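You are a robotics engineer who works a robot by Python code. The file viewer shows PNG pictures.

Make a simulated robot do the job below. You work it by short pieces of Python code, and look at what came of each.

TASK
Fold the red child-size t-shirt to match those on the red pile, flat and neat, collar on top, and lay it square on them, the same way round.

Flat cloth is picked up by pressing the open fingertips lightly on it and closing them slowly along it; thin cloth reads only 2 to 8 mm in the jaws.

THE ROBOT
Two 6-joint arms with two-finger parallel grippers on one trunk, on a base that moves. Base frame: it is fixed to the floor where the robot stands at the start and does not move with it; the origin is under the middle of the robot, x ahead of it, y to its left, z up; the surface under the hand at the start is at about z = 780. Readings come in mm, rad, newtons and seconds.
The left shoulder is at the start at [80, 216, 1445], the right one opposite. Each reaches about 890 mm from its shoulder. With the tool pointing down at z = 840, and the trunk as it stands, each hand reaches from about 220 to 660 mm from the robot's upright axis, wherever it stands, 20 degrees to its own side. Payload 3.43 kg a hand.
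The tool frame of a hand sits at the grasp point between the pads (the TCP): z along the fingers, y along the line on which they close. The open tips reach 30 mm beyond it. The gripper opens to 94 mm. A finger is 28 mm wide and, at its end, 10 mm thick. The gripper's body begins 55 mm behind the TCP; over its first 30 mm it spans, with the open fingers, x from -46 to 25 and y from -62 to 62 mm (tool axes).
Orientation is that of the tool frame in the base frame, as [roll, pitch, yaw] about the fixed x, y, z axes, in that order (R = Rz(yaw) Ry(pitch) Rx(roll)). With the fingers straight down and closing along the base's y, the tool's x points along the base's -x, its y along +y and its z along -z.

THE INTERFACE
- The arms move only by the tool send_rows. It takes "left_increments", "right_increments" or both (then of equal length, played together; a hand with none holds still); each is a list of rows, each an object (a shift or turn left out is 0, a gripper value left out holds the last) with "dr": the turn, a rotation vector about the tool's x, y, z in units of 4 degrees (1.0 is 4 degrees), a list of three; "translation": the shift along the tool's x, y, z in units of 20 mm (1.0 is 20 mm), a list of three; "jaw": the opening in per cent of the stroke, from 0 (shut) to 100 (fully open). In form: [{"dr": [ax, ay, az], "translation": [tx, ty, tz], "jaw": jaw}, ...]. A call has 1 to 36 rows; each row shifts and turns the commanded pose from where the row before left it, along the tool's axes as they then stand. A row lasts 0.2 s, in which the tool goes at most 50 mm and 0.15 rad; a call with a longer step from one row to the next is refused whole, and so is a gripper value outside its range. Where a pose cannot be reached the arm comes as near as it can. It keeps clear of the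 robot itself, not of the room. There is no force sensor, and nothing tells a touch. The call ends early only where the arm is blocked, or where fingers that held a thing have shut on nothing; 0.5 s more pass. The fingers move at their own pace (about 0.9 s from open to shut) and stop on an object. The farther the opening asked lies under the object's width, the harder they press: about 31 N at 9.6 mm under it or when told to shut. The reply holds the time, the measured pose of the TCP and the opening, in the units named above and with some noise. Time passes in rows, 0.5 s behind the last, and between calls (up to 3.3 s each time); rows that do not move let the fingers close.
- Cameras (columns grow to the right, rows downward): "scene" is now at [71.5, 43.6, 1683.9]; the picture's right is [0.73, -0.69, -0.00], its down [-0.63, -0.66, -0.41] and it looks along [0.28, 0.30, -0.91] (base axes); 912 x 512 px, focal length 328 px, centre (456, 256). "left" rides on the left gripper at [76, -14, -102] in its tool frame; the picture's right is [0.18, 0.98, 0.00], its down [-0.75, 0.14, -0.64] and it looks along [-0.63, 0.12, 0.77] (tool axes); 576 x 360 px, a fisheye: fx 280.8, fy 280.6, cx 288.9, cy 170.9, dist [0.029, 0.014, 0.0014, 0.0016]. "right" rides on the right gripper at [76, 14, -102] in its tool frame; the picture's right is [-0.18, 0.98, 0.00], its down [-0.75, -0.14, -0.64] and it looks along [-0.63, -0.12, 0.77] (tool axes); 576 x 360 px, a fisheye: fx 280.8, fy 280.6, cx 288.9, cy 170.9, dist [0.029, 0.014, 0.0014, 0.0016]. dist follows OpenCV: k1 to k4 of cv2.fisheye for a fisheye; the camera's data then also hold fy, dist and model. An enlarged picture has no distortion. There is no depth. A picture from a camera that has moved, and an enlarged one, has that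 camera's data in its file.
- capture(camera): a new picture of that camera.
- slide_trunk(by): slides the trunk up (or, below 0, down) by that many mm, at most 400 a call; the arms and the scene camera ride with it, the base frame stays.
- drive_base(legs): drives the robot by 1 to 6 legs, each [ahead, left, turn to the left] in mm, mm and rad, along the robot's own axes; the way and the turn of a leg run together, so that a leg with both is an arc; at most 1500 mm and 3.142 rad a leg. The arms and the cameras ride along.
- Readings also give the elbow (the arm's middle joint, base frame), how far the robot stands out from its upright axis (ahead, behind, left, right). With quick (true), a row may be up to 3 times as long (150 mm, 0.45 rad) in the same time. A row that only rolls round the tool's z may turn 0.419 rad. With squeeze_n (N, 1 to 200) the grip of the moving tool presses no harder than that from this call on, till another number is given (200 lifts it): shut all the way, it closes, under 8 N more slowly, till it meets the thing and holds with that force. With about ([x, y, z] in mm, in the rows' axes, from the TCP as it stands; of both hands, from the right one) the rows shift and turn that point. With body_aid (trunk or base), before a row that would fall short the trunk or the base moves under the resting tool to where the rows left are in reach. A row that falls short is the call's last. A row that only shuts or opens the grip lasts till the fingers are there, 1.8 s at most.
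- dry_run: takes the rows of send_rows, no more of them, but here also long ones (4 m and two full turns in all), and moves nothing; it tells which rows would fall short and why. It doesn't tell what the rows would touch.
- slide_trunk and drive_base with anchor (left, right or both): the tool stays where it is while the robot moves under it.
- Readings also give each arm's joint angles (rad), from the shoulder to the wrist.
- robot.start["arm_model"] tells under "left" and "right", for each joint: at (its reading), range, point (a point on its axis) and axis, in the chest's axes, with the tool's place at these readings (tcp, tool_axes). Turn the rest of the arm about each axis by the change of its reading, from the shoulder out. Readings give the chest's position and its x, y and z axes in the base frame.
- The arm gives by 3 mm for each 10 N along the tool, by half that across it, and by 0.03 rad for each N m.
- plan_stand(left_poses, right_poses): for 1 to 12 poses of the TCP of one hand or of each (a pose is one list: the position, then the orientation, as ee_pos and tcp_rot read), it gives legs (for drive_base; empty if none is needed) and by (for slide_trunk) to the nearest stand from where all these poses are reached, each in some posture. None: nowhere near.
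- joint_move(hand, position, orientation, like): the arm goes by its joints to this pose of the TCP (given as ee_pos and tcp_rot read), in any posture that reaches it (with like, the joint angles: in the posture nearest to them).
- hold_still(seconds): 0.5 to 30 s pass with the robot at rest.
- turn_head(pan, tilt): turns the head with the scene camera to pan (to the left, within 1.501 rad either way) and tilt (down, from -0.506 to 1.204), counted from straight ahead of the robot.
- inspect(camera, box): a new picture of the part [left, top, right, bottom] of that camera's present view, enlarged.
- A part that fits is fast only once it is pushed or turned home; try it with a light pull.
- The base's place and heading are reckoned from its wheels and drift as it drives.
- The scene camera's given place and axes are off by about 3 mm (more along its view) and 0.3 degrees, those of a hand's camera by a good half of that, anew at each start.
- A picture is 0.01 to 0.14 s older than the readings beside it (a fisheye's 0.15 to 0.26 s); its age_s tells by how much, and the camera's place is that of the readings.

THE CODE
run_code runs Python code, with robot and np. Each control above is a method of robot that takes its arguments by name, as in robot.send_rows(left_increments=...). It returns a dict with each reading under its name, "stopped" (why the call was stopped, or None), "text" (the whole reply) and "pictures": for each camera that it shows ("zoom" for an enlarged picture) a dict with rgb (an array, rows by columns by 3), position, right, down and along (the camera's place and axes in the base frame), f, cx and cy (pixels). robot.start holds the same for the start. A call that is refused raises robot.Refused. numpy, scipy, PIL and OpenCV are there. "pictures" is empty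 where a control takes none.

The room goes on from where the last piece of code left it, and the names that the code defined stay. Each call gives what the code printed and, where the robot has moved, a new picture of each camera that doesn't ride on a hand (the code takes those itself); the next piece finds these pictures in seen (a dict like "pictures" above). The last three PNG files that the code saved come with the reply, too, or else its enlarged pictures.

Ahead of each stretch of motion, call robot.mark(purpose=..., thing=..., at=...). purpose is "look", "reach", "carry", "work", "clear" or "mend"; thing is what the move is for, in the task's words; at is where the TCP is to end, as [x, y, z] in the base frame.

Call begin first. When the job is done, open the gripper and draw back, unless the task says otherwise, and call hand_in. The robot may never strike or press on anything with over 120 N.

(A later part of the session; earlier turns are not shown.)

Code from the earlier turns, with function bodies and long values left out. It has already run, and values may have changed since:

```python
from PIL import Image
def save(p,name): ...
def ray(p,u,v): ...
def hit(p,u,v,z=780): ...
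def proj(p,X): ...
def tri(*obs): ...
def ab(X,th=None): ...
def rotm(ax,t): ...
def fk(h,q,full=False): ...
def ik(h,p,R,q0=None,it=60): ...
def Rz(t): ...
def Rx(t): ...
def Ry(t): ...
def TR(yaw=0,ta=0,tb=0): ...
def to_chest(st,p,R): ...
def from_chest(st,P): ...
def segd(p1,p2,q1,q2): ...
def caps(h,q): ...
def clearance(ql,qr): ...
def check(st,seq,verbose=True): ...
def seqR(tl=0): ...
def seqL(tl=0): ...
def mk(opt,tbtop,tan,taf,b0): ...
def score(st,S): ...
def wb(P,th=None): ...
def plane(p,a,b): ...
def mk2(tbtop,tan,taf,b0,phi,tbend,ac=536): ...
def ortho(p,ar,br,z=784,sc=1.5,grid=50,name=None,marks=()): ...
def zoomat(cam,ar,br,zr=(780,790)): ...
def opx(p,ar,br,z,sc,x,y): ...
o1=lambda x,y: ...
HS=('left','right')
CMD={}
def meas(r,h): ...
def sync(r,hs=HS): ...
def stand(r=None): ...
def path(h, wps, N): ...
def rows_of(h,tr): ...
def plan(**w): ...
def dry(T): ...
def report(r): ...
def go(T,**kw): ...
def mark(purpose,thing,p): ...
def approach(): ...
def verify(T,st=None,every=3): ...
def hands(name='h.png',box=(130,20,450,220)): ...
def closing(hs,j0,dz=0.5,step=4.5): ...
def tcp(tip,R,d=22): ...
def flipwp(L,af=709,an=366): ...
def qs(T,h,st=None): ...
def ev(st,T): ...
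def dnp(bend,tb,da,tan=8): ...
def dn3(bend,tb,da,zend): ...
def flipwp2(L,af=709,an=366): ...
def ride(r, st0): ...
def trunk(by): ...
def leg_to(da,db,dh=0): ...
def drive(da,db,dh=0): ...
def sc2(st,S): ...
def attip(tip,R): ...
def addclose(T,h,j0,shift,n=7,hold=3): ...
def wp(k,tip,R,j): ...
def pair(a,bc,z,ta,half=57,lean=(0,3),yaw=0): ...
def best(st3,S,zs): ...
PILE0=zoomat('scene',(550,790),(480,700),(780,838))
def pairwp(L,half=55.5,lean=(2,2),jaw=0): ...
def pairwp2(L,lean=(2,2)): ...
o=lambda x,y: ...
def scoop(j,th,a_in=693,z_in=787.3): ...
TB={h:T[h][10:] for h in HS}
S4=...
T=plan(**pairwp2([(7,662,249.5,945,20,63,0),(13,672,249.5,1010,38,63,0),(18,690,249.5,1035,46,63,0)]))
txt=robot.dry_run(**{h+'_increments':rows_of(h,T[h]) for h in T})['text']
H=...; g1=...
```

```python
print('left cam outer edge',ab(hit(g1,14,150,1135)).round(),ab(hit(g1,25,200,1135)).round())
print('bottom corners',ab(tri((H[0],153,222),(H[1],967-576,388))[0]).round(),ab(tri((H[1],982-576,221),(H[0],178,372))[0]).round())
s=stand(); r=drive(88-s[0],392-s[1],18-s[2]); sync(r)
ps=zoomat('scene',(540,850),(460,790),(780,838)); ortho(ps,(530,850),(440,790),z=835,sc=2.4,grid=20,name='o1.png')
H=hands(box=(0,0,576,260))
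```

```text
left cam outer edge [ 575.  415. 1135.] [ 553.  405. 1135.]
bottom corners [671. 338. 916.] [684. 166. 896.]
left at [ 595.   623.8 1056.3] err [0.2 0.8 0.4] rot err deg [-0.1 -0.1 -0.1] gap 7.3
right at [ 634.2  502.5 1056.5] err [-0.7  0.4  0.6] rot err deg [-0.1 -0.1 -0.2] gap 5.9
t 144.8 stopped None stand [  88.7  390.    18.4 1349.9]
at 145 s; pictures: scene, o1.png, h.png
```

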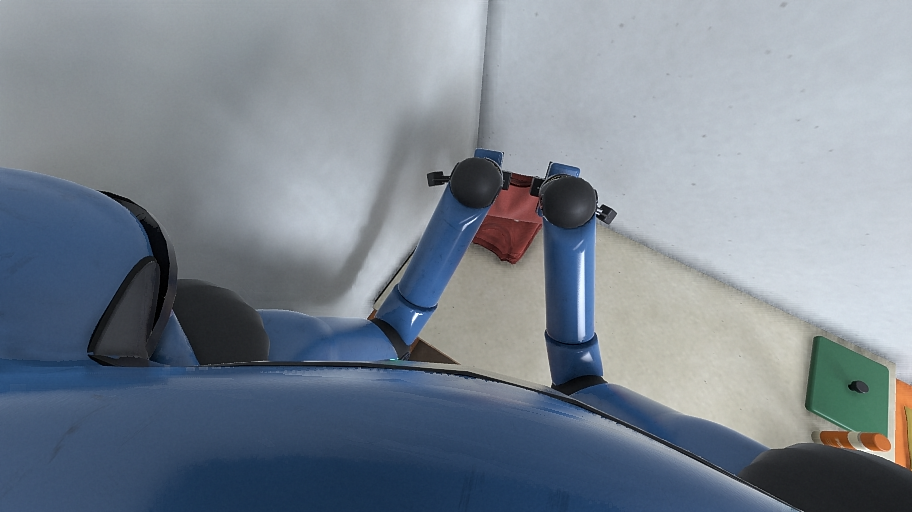

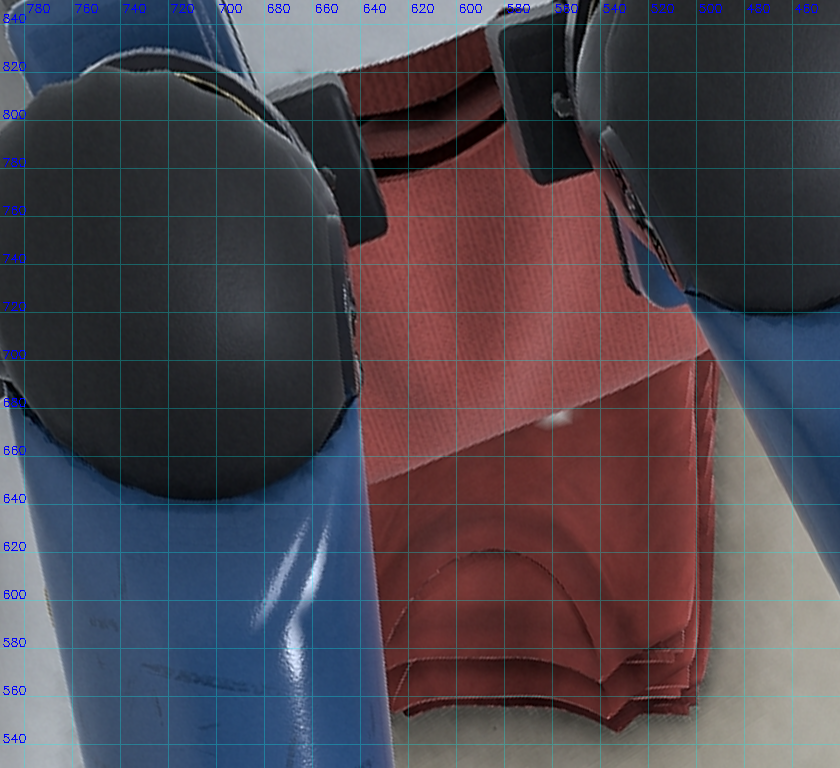

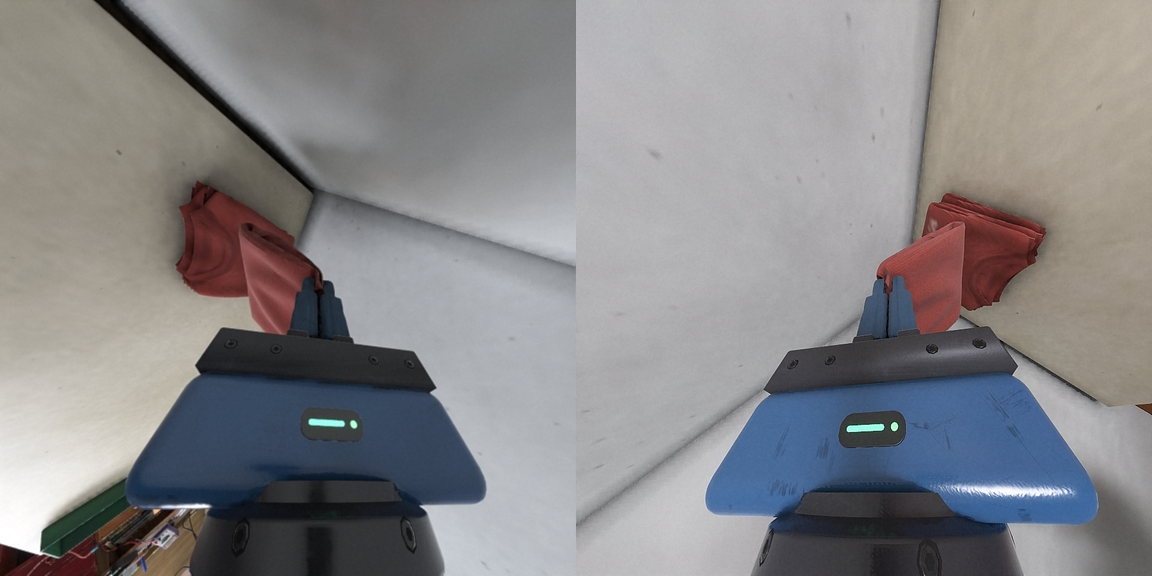

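```python
Sc=seen['scene']
def planeab(p,a,b):
    n,d=plane(p,a,b); return ab(n),d
cl=robot.inspect(camera='scene',box=[440,0,530,150])['pictures']['zoom']; save(cl,'cl.png')
# room corner: the vertical line, seen from the scene camera now and the left hand camera
pls=[planeab(Sc,(488,0),(479,140)),planeab(H[0],(316,190),(575,266))]
for zz in (800,1000):
    A=np.array([n[:2] for n,d in pls]); bb=np.array([d-n[2]*zz for n,d in pls]); print('corner',np.linalg.solve(A,bb).round())
print('table corner',ab(hit(H[0],313,191,780)).round(),'table left edge',ab(hit(H[0],200,95,780)).round(),'gap top',ab(hit(H[0],215,92,780)).round(),ab(hit(H[1],1000-576,347,780)).round())
def hitplane(p,u,v,p0,n):
    d=ab(ray(p,u,v)); o_=ab(np.array(p['position'])); return o_+d*((p0-o_)@n)/(d@n)
tipL=CMD['left'][0]+30*CMD['left'][1][:,2]; tipR=CMD['right'][0]+30*CMD['right'][1][:,2]; cen=(tipL+tipR)/2; nb=(tipL-tipR); nb/=np.linalg.norm(nb); na=np.array([nb[1],-nb[0],0])
ims=[robot.inspect(camera='left',box=[170,20,330,150])['pictures']['zoom'],robot.inspect(camera='right',box=[246,20,406,150])['pictures']['zoom']]
Image.fromarray(np.hstack([i['rgb'] for i in ims])).save('h.png')
for uv in [(238,229),(247,222),(255,227)]:
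    X=hitplane(H[0],*uv,cen+83*nb,nb)-cen; print('L',round(X@na),round(X[2]))
for uv in [(388,225),(380,221),(373,225)]:
    X=hitplane(H[1],*uv,cen-83*nb,nb)-cen; print('R',round(X@na),round(X[2]))
print(cen,np.linalg.norm(tipL-tipR))
```

```text
corner [838. 776.]
corner [829. 774.]
table corner [817. 766. 780.] table left edge [588. 758. 780.] gap top [603. 771. 780.] [481. 779. 780.]
L -18 -119
L 9 -151
L 8 -129
R 4 -154
R 28 -176
R 28 -156
[ 635.17244651  569.84820204 1035.61063743] 126.12724062936935
at 145 s; pictures: cl.png, h.png
```

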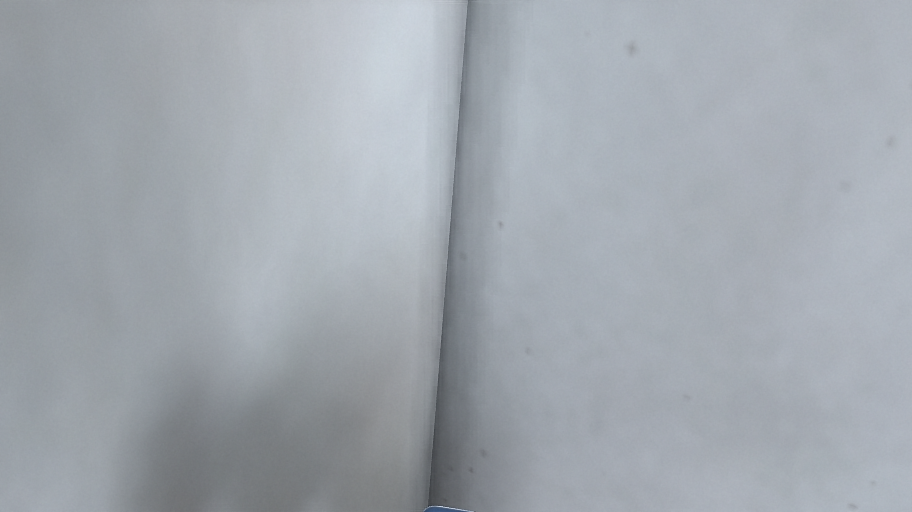

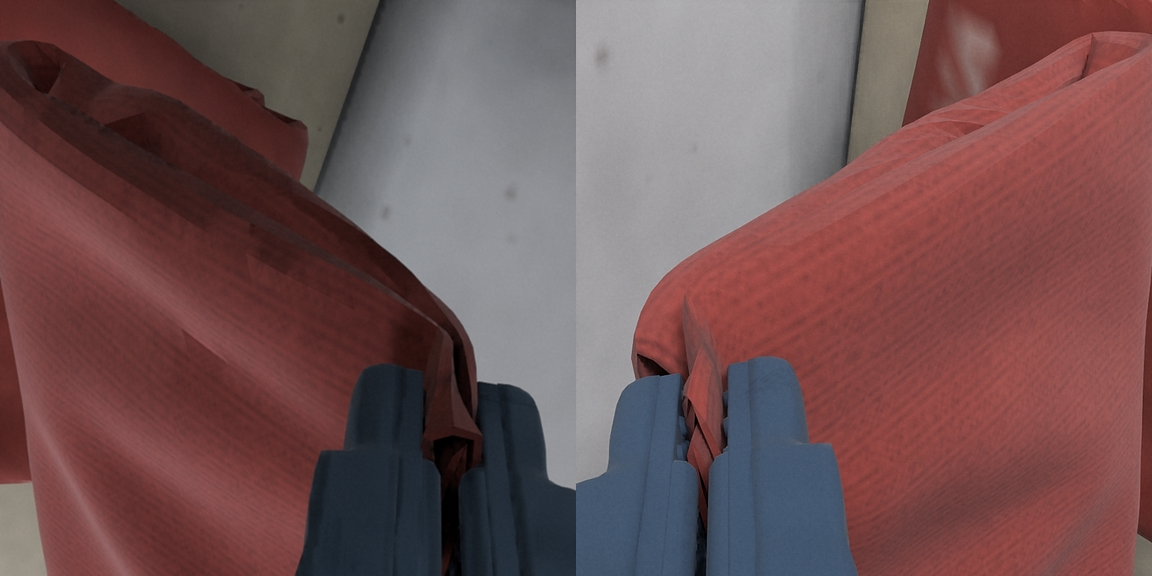

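```python
LEAN=(-1.5,3); YAW=-2.7
bl=lambda a: 585-(a-668)*0.047
T=plan(**pairwp2([(7,700,577,1030,47,63,0,6),(15,757,bl(757),1006,50,63,0,YAW)],lean=LEAN))
print(ev(stand(),T))
txt=robot.dry_run(**{h+'_increments':rows_of(h,T[h]) for h in T})['text']; print(txt)
if 'would fall short' not in txt:
    r=go(T); H=hands(box=(100,0,476,200))
    g1=zoomat('scene',(560,800),(480,690),(780,1000)); save(g1,'g1.png')
```

```text
{'e': 0.0, 'j0': -0.42, 'elL': 1.63, 'elR': 1.73, 'wr': -1.58, 'clr': 20}
every row is in reach
left at [ 737.6  643.2 1025.3] err [ 0.6 -1.1  0. ] rot err deg [-0.   0.2  0.2] gap 7.3
right at [ 731.3  516.9 1024.5] err [ 0.3 -1.1 -0.8] rot err deg [ 0.1 -0.1  0.1] gap 5.9
t 148.8 stopped None stand [  89.5  389.    18.4 1349.9]
at 149 s; pictures: scene, h.png, g1.png
```

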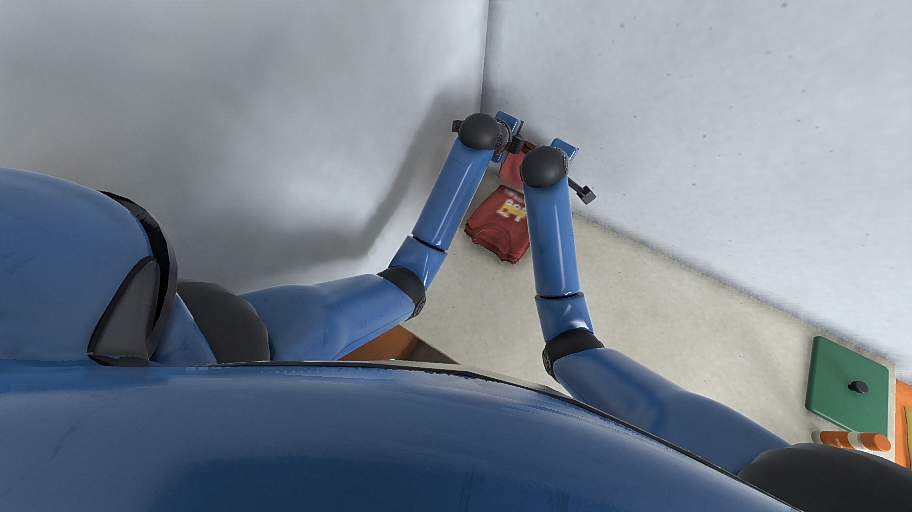

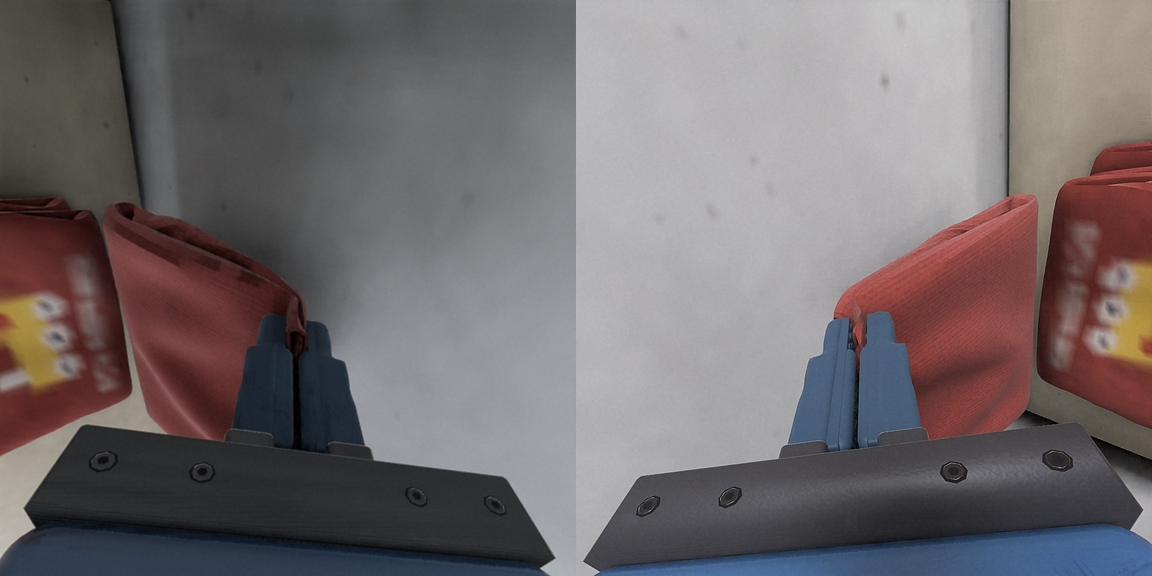

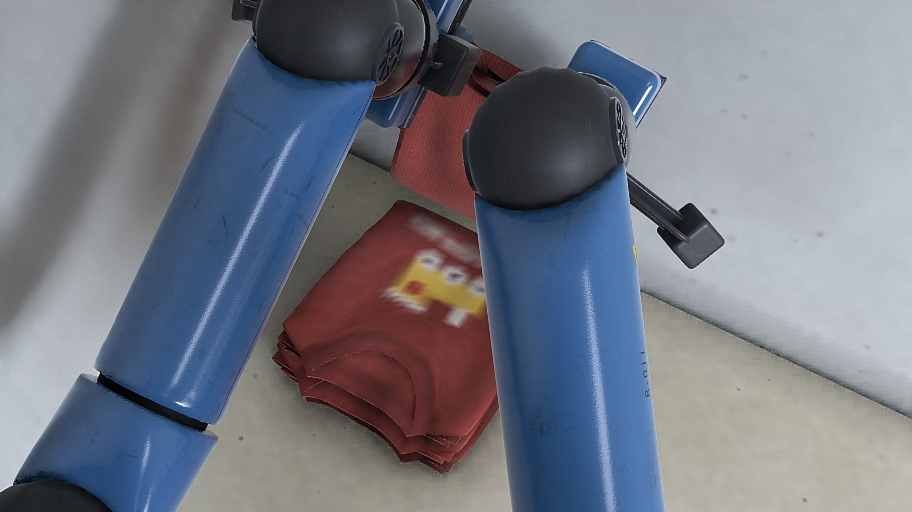

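```python
for n,obs in dict(pileFL=[(H[0],93,214),(H[1],1039-576,373),(g1,399,200)],pileFR=[(H[0],131,392),(H[1],1064-576,185)],botL=[(H[0],106,213),(H[1],1024-576,415),(g1,391,174)],botR=[(H[0],148,415),(H[1],1037-576,200)],wheel=[(H[0],66,365),(H[1],1120-576,277),(g1,477,289)],wheelL=[(H[0],48,310),(H[1],1104-576,343),(g1,433,260)]).items():
    X,e=tri(*obs); print(n,ab(X).round(1),e)
```

```text
pileFL [762.  656.  828.7] [0.7, 2.5, 3.0]
pileFR [757.5 500.4 827.9] [1.2, 1.2]
botL [749.6 665.7 872.8] [2.0, 2.2, 3.2]
botR [753.8 498.2 864.5] [0.2, 0.2]
wheel [713.6 555.8 833.8] [0.4, 2.3, 2.5]
wheelL [714.2 601.5 838.4] [1.9, 3.2, 4.0]
at 149 s; pictures: none, as the robot has not moved
```

```python
bl=lambda a: 584.5-(a-668)*0.047
T=plan(**pairwp2([(4,755,bl(755),986,50,63,0,YAW),(9,718,bl(718),974,52,63,0,YAW),(16,664,bl(664),938,54,63,0,YAW)],lean=LEAN))
txt=robot.dry_run(**{h+'_increments':rows_of(h,T[h]) for h in T})['text']; print(txt)
if 'would fall short' not in txt:
    r=go(T); H=hands(box=(100,0,476,200))
    g1=zoomat('scene',(560,800),(480,690),(780,950)); save(g1,'g1.png')
```

```text
every row is in reach
left at [642.3 648.  955.7] err [-0.4 -0.3  0.1] rot err deg [ 0.2  0.3 -0. ] gap 7.3
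right at [636.5 521.7 955.3] err [-0.3 -0.3 -0.3] rot err deg [0.2 0.1 0.1] gap 5.9
t 152.4 stopped None stand [  89.5  388.9   18.4 1349.9]
at 154 s; pictures: scene, h.png, g1.png
```

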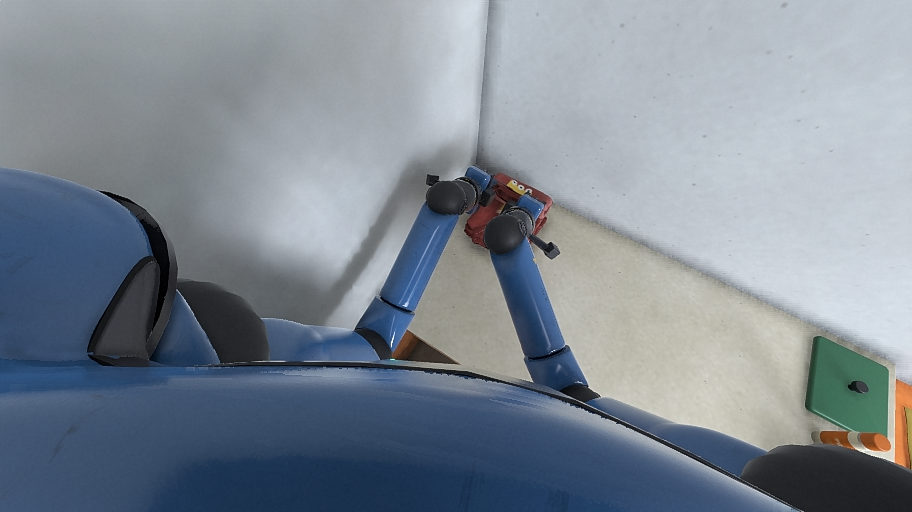

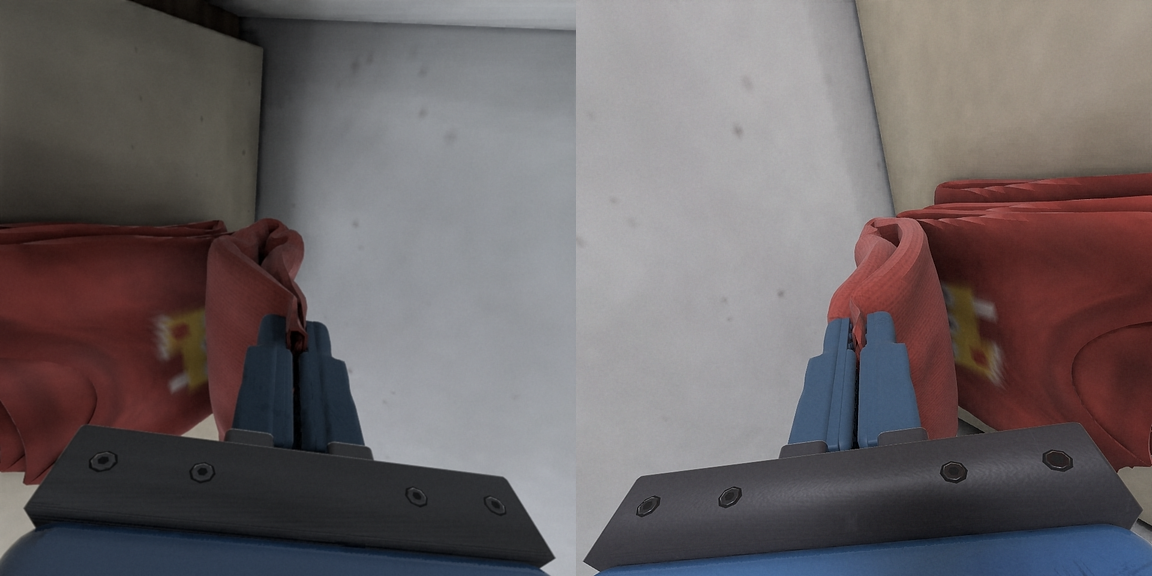

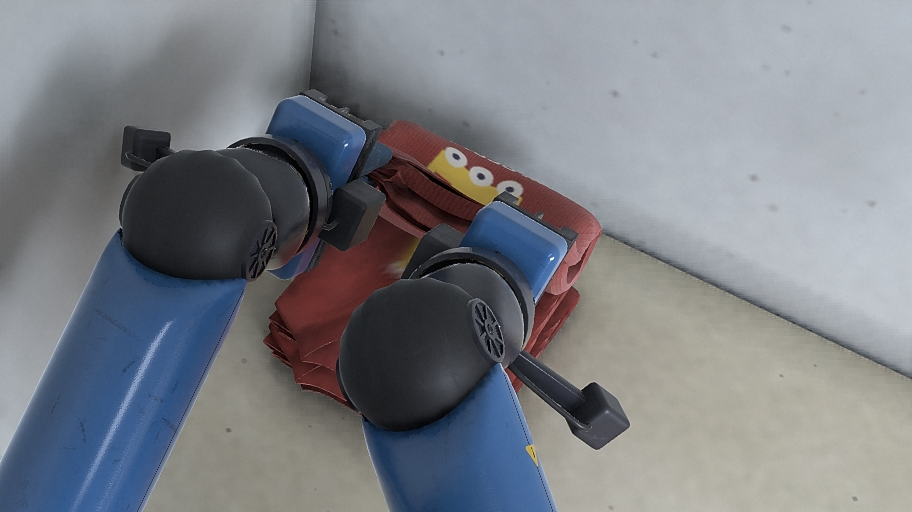

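```python
ims=[robot.inspect(camera='left',box=[215,40,315,130])['pictures']['zoom'],robot.inspect(camera='right',box=[262,40,362,130])['pictures']['zoom']]
Image.fromarray(np.hstack([i['rgb'] for i in ims])).save('h.png')
g2=zoomat('scene',(700,790),(480,530),(810,930)); save(g2,'g2.png')
ortho(g1,(530,850),(440,790),z=835,sc=2.4,grid=20,name='o1.png')
```

```text
at 158 s; pictures: h.png, g2.png, o1.png
```

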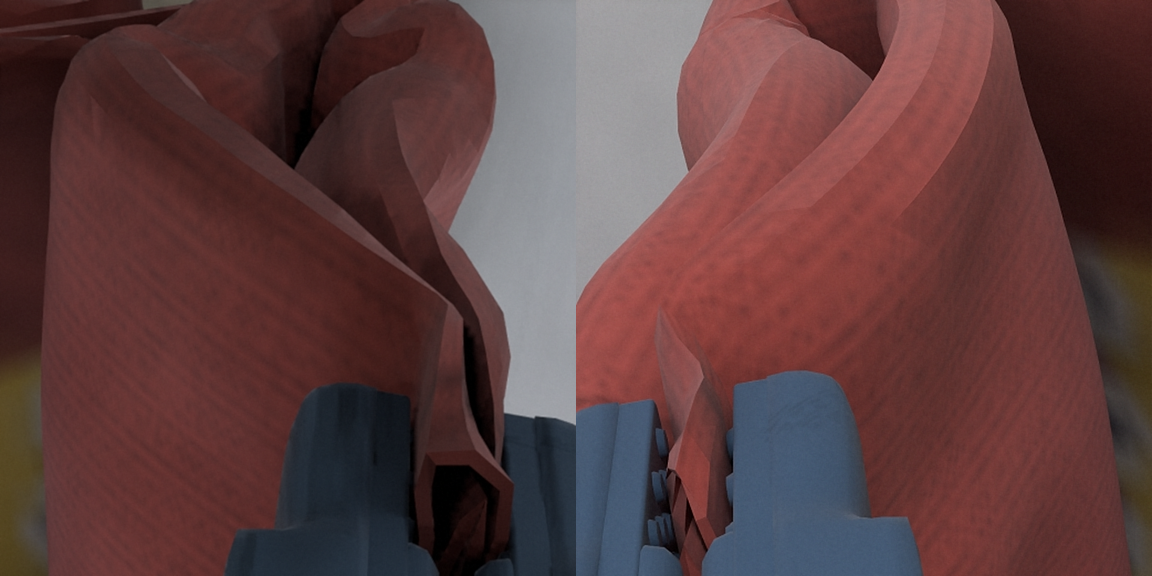

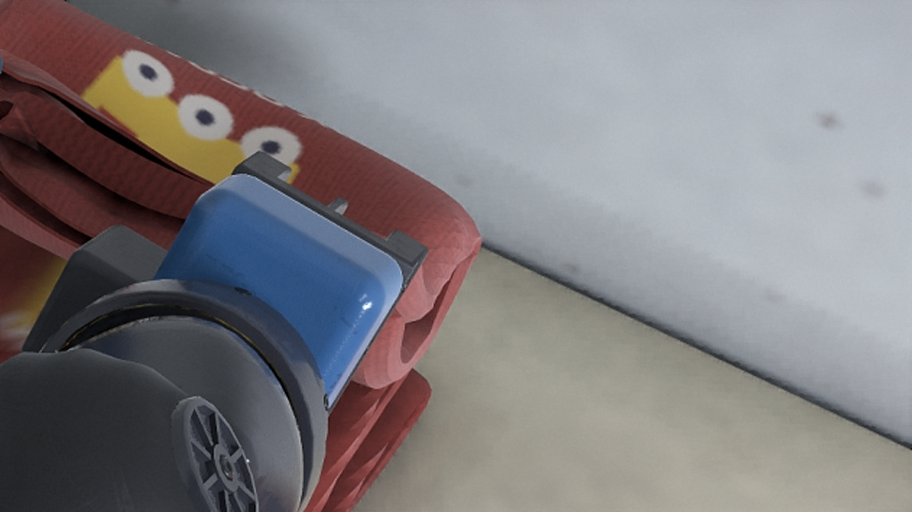

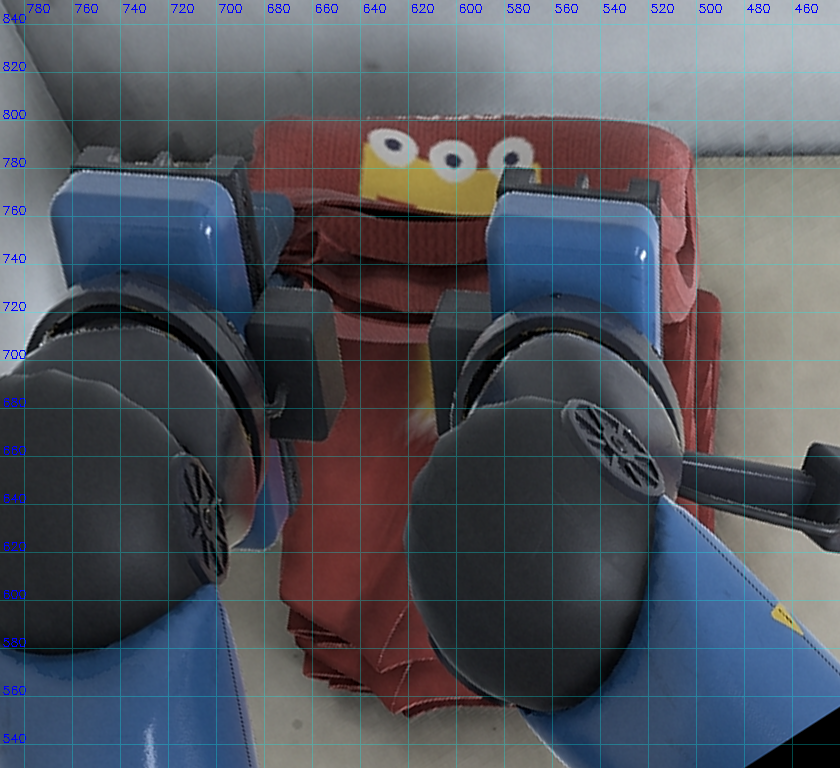

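```python
T=plan(**pairwp2([(5,637,bl(637),920,55,63,0,YAW),(11,614,bl(614),890,56,63,0,YAW)],lean=LEAN))
txt=robot.dry_run(**{h+'_increments':rows_of(h,T[h]) for h in T})['text']; print(txt)
if 'would fall short' not in txt:
    r=go(T); H=hands(box=(160,0,416,170))
    g1=zoomat('scene',(560,800),(480,690),(780,900)); save(g1,'g1.png')
    ortho(g1,(530,850),(440,790),z=855,sc=2.4,grid=20,name='o1.png')
```

```text
every row is in reach
left at [591.8 650.7 907.1] err [-0.3  0.   0.3] rot err deg [ 0.1 -0.   0.1] gap 7.3
right at [586.  523.5 906.8] err [-0.2 -1.   0. ] rot err deg [ 0.1  0.4 -0.2] gap 5.9
t 163.1 stopped None stand [  89.4  388.8   18.4 1349.9]
at 163 s; pictures: scene, h.png, g1.png, o1.png
```

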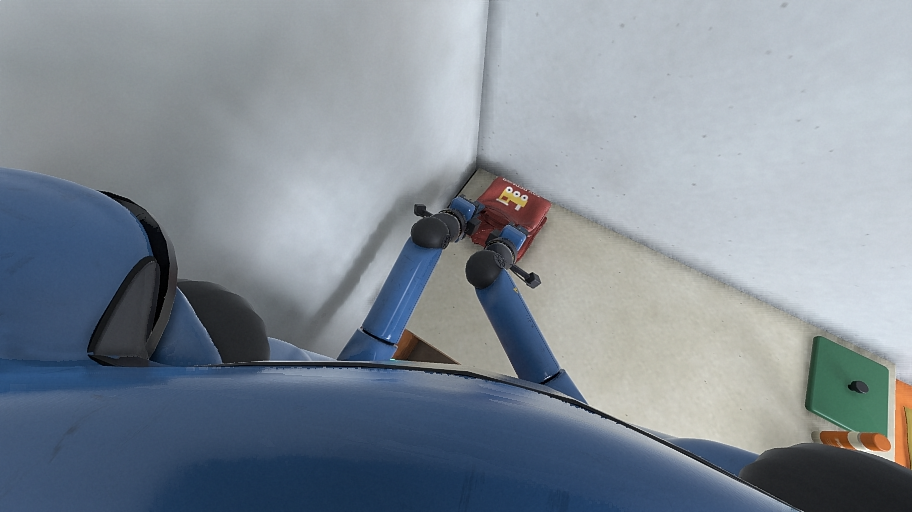

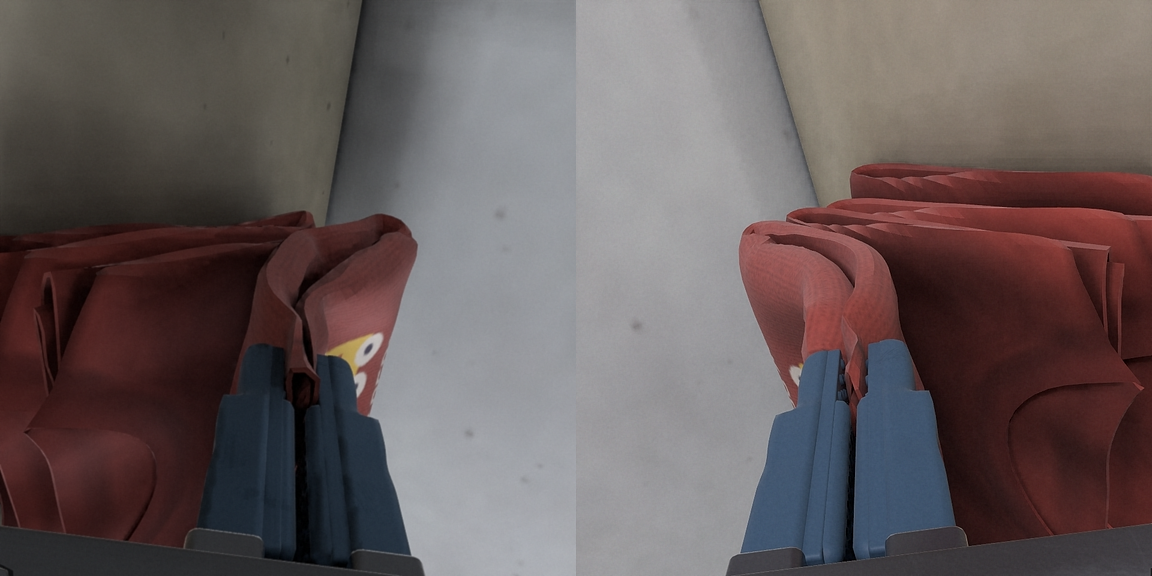

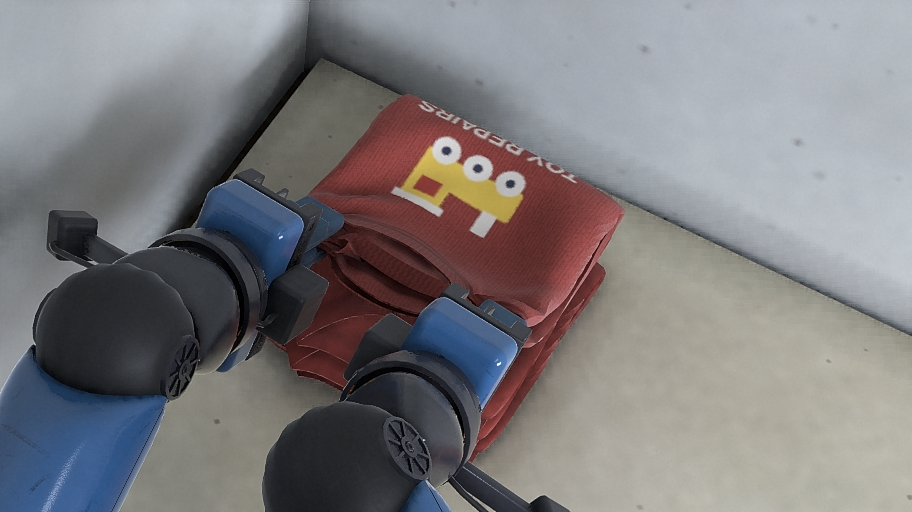

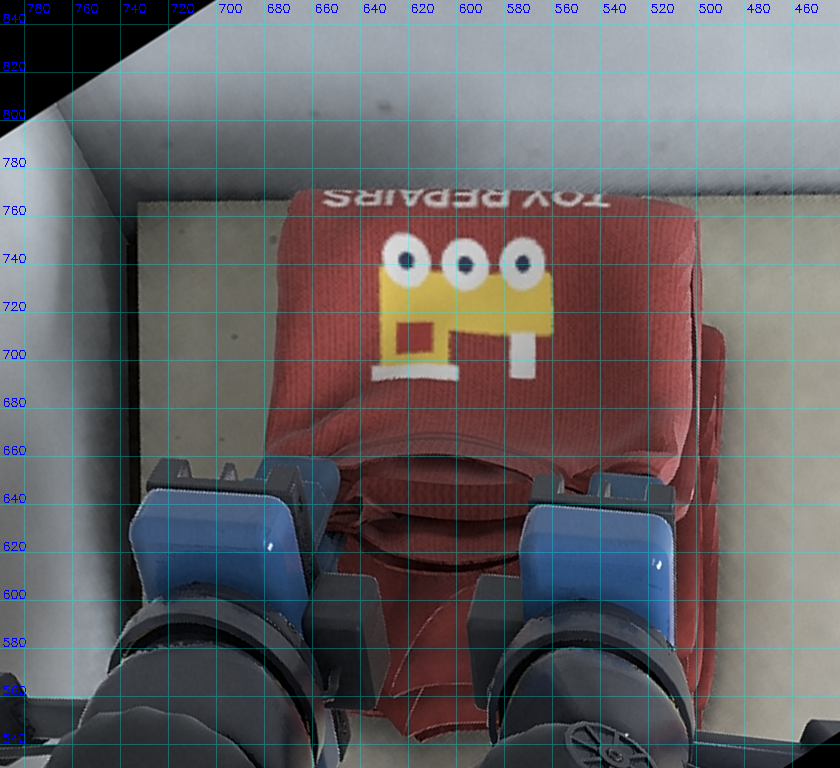

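```python
for n,obs in dict(wheelL=[(H[0],369,349),(g1,447,150)],farR=[(H[1],745-576,232),(g1,622,209)],farL=[(H[0],412,236),(g1,403,96)],pileFRbot=[(H[1],851-576,175),(g1,604,270)],piletipR=[(H[1],1143-576,387),(PILE0,*opx(PILE0,(530,820),(460,780),835,2.5,598,634))],piletipL=[(H[0],25,429),(PILE0,*opx(PILE0,(530,820),(460,780),835,2.5,367,623))]).items():
    X,e=tri(*obs); print(n,ab(X).round(1),e)
print(ab(hit(H[1],1143-576,387,836)).round(1),ab(hit(H[0],25,429,836)).round(1))
```

```text
wheelL [731.  616.4 868.5] [0.8, 0.8]
farR [761.  500.3 855.9] [1.0, 1.0]
farL [758.4 664.2 864.6] [0.7, 0.7]
pileFRbot [759.7 495.  790.3] [0.8, 0.8]
piletipR [573.5 547.1 818.2] [0.9, 0.9]
piletipL [569.7 633.1 834.6] [1.1, 1.1]
[561.3 533.9 836. ] [567.7 634.5 836. ]
at 163 s; pictures: none, as the robot has not moved
```

```python
T=plan(**pairwp2([(4,604,587.5,874,57,63,0,YAW),(8,598,587.5,861,58,63,0,YAW)],lean=LEAN))
txt=robot.dry_run(**{h+'_increments':rows_of(h,T[h]) for h in T})['text']; print(txt)
if 'would fall short' not in txt:
    r=go(T); H=hands(box=(160,0,416,170))
    g1=zoomat('scene',(560,800),(480,690),(780,900)); save(g1,'g1.png')
    ortho(g1,(530,850),(440,790),z=858,sc=2.4,grid=20,name='o1.png')
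```

```text
every row is in reach
left at [575.2 650.9 877.3] err [-0.3 -0.3  0.4] rot err deg [0.2 0.2 0.1] gap 7.3
right at [569.6 524.2 876.9] err [ 0.  -0.7  0. ] rot err deg [-0.1  0.1  0. ] gap 5.9
t 165.1 stopped None stand [  89.3  388.9   18.4 1349.9]
at 167 s; pictures: scene, h.png, g1.png, o1.png
```

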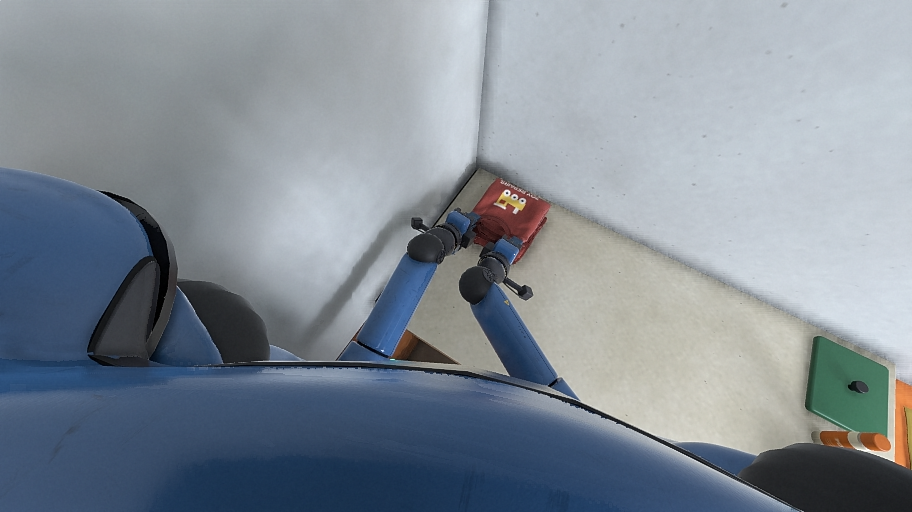

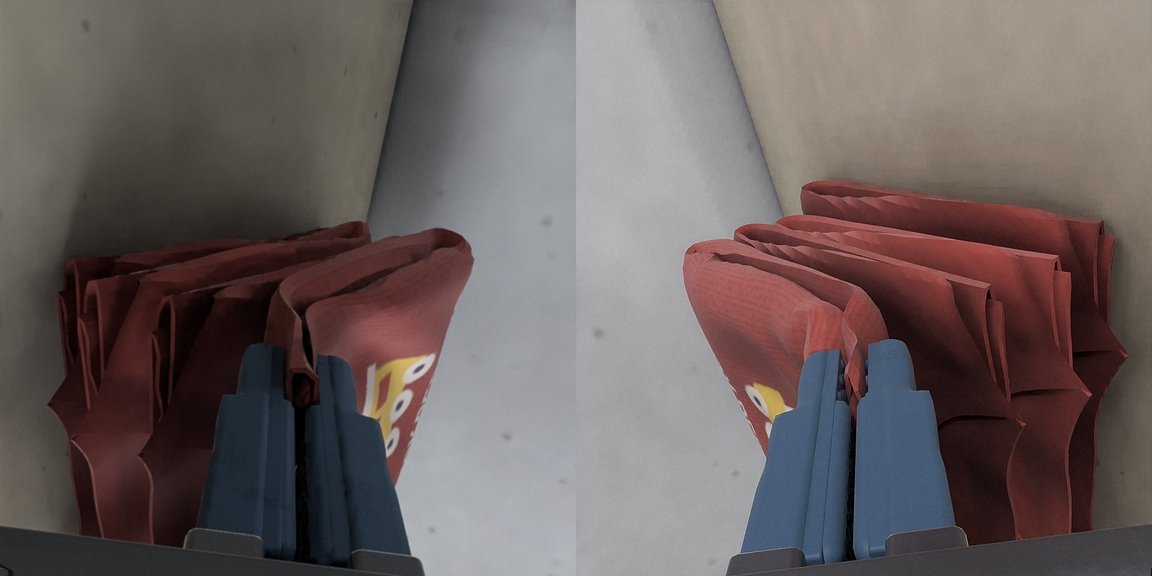

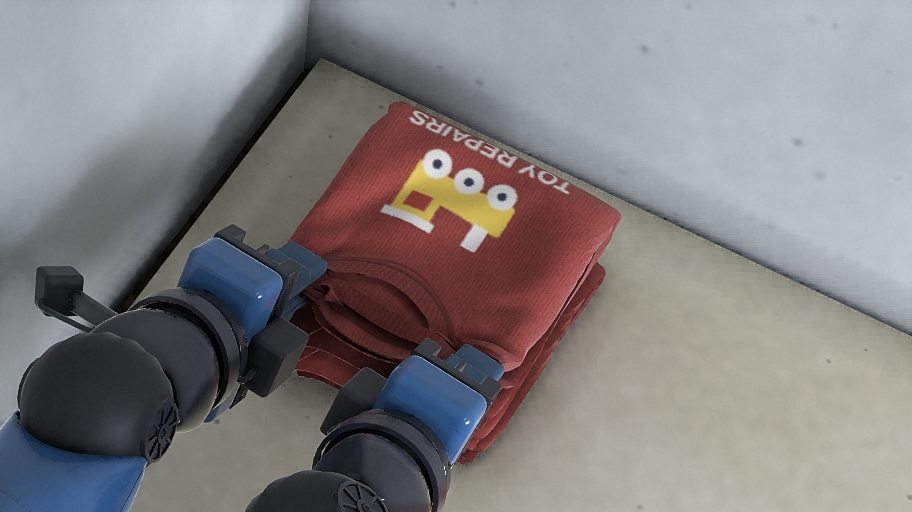

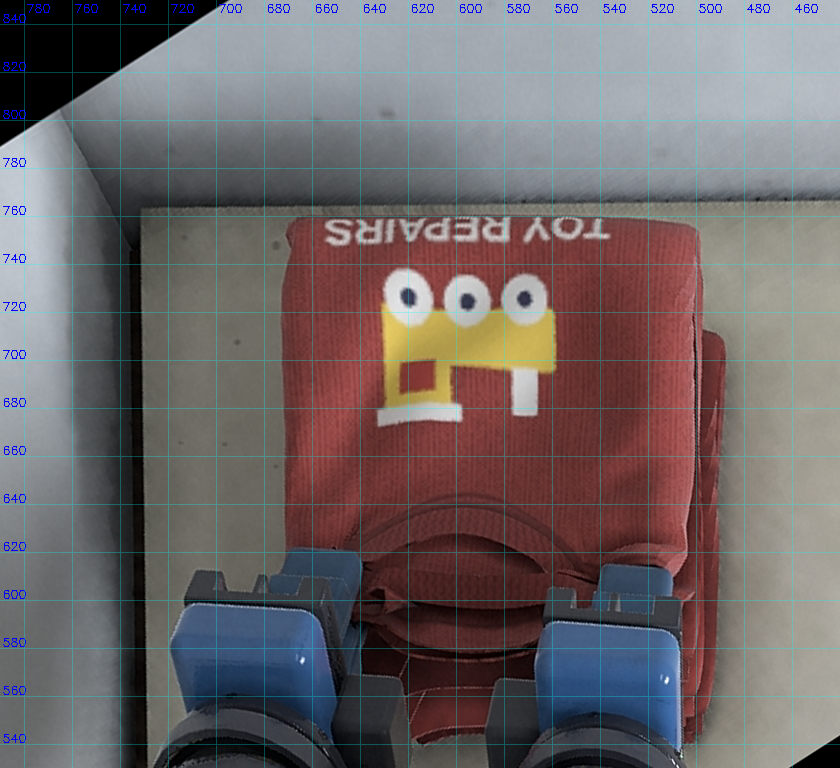

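```python
T=plan(**pairwp2([(2,595.5,587.5,860,58,63,0,YAW),(5,593,587.7,861.5,58,63,23,YAW),(12,556,589,878,57,63,26,YAW),(18,515,588,915,50,65,50,YAW)],lean=LEAN))
for h in HS: T[h][2][2]=15.; T[h][3][2]=23.
print(ev(stand(),T))
txt=robot.dry_run(**{h+'_increments':rows_of(h,T[h]) for h in T})['text']; print(txt)
if 'would fall short' not in txt:
    mark('clear','red child-size t-shirt',T['left'][-1][0])
    r=go(T); H=hands(box=(130,0,446,190))
    g1=zoomat('scene',(540,800),(480,690),(780,880)); save(g1,'g1.png')
    ortho(g1,(520,800),(460,720),z=858,sc=3,grid=20,name='o1.png')
```

```text
{'e': 0.0, 'j0': -0.95, 'elL': 1.82, 'elR': 1.68, 'wr': -1.59, 'clr': 17}
every row is in reach
left at [494.7 653.1 934.6] err [-0.4 -0.4  0.3] rot err deg [-0.  -0.1 -0. ] gap 50.4
right at [488.5 522.6 934.8] err [-0.4 -0.6  0.5] rot err deg [ 0.1 -0.2  0.1] gap 50.0
t 173.6 stopped None stand [  89.2  388.9   18.4 1349.9]
at 174 s; pictures: scene, h.png, g1.png, o1.png
```

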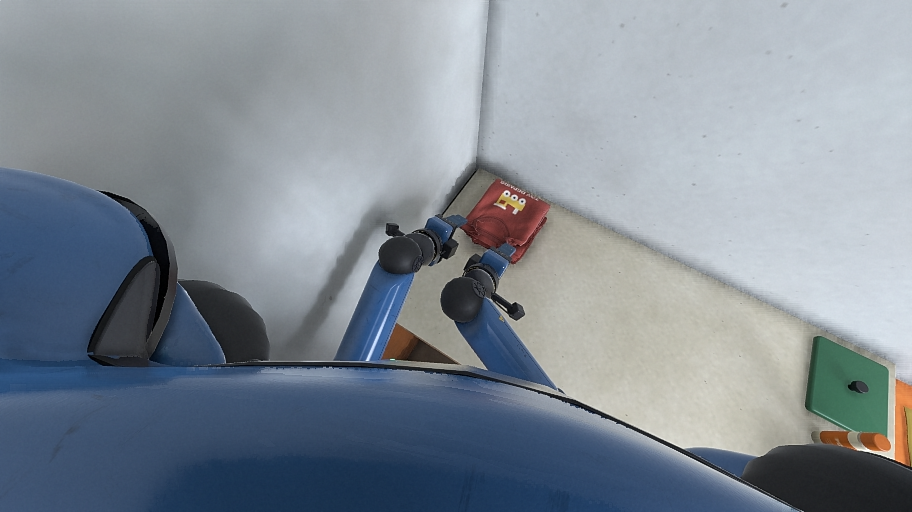

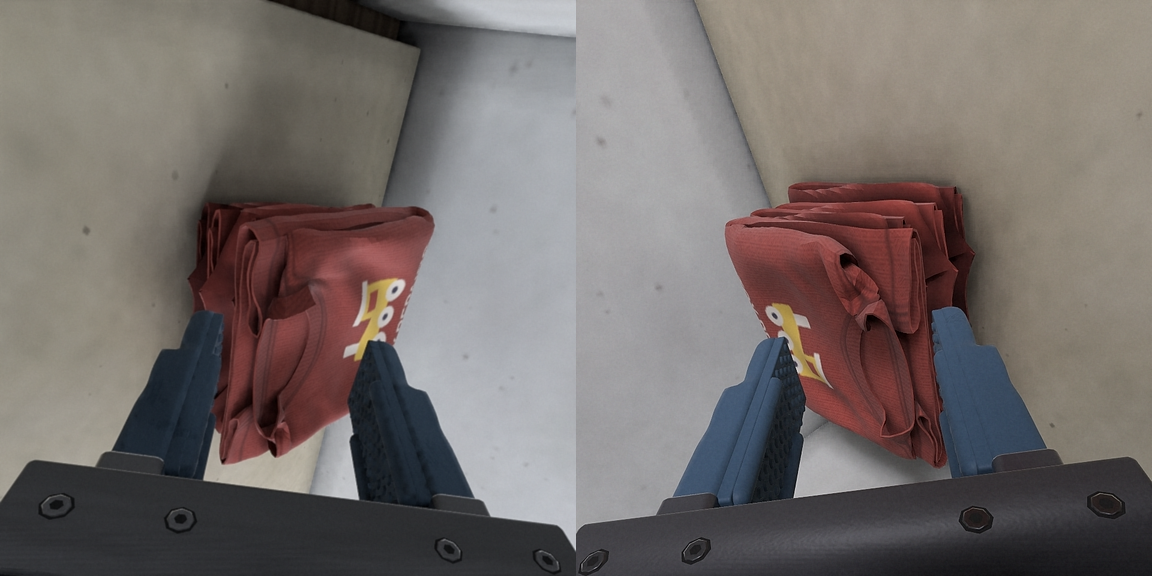

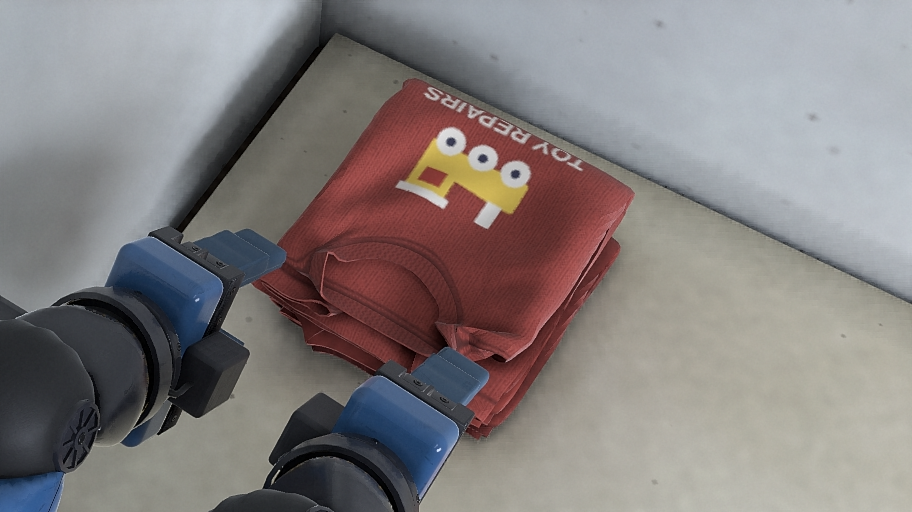

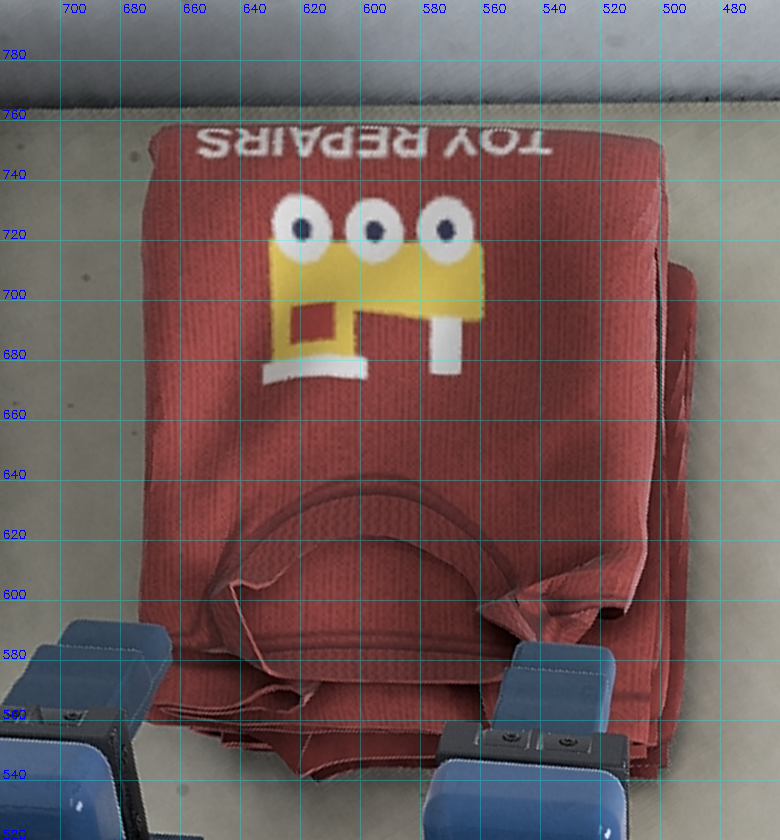

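```python
zl=zoomat('left',(555,625),(610,680),(840,885)); zr=zoomat('right',(555,625),(500,570),(840,885))
Image.fromarray(np.hstack([zl['rgb'],zr['rgb']])).save('h.png')
zl2=zoomat('right',(555,625),(610,680),(840,885)); zr2=zoomat('left',(555,625),(500,570),(840,885))
Image.fromarray(np.hstack([zl2['rgb'],zr2['rgb']])).save('h2.png')
g2=zoomat('scene',(555,640),(500,680),(840,880)); save(g2,'g2.png')
```

```text
at 174 s; pictures: h.png, h2.png, g2.png
```

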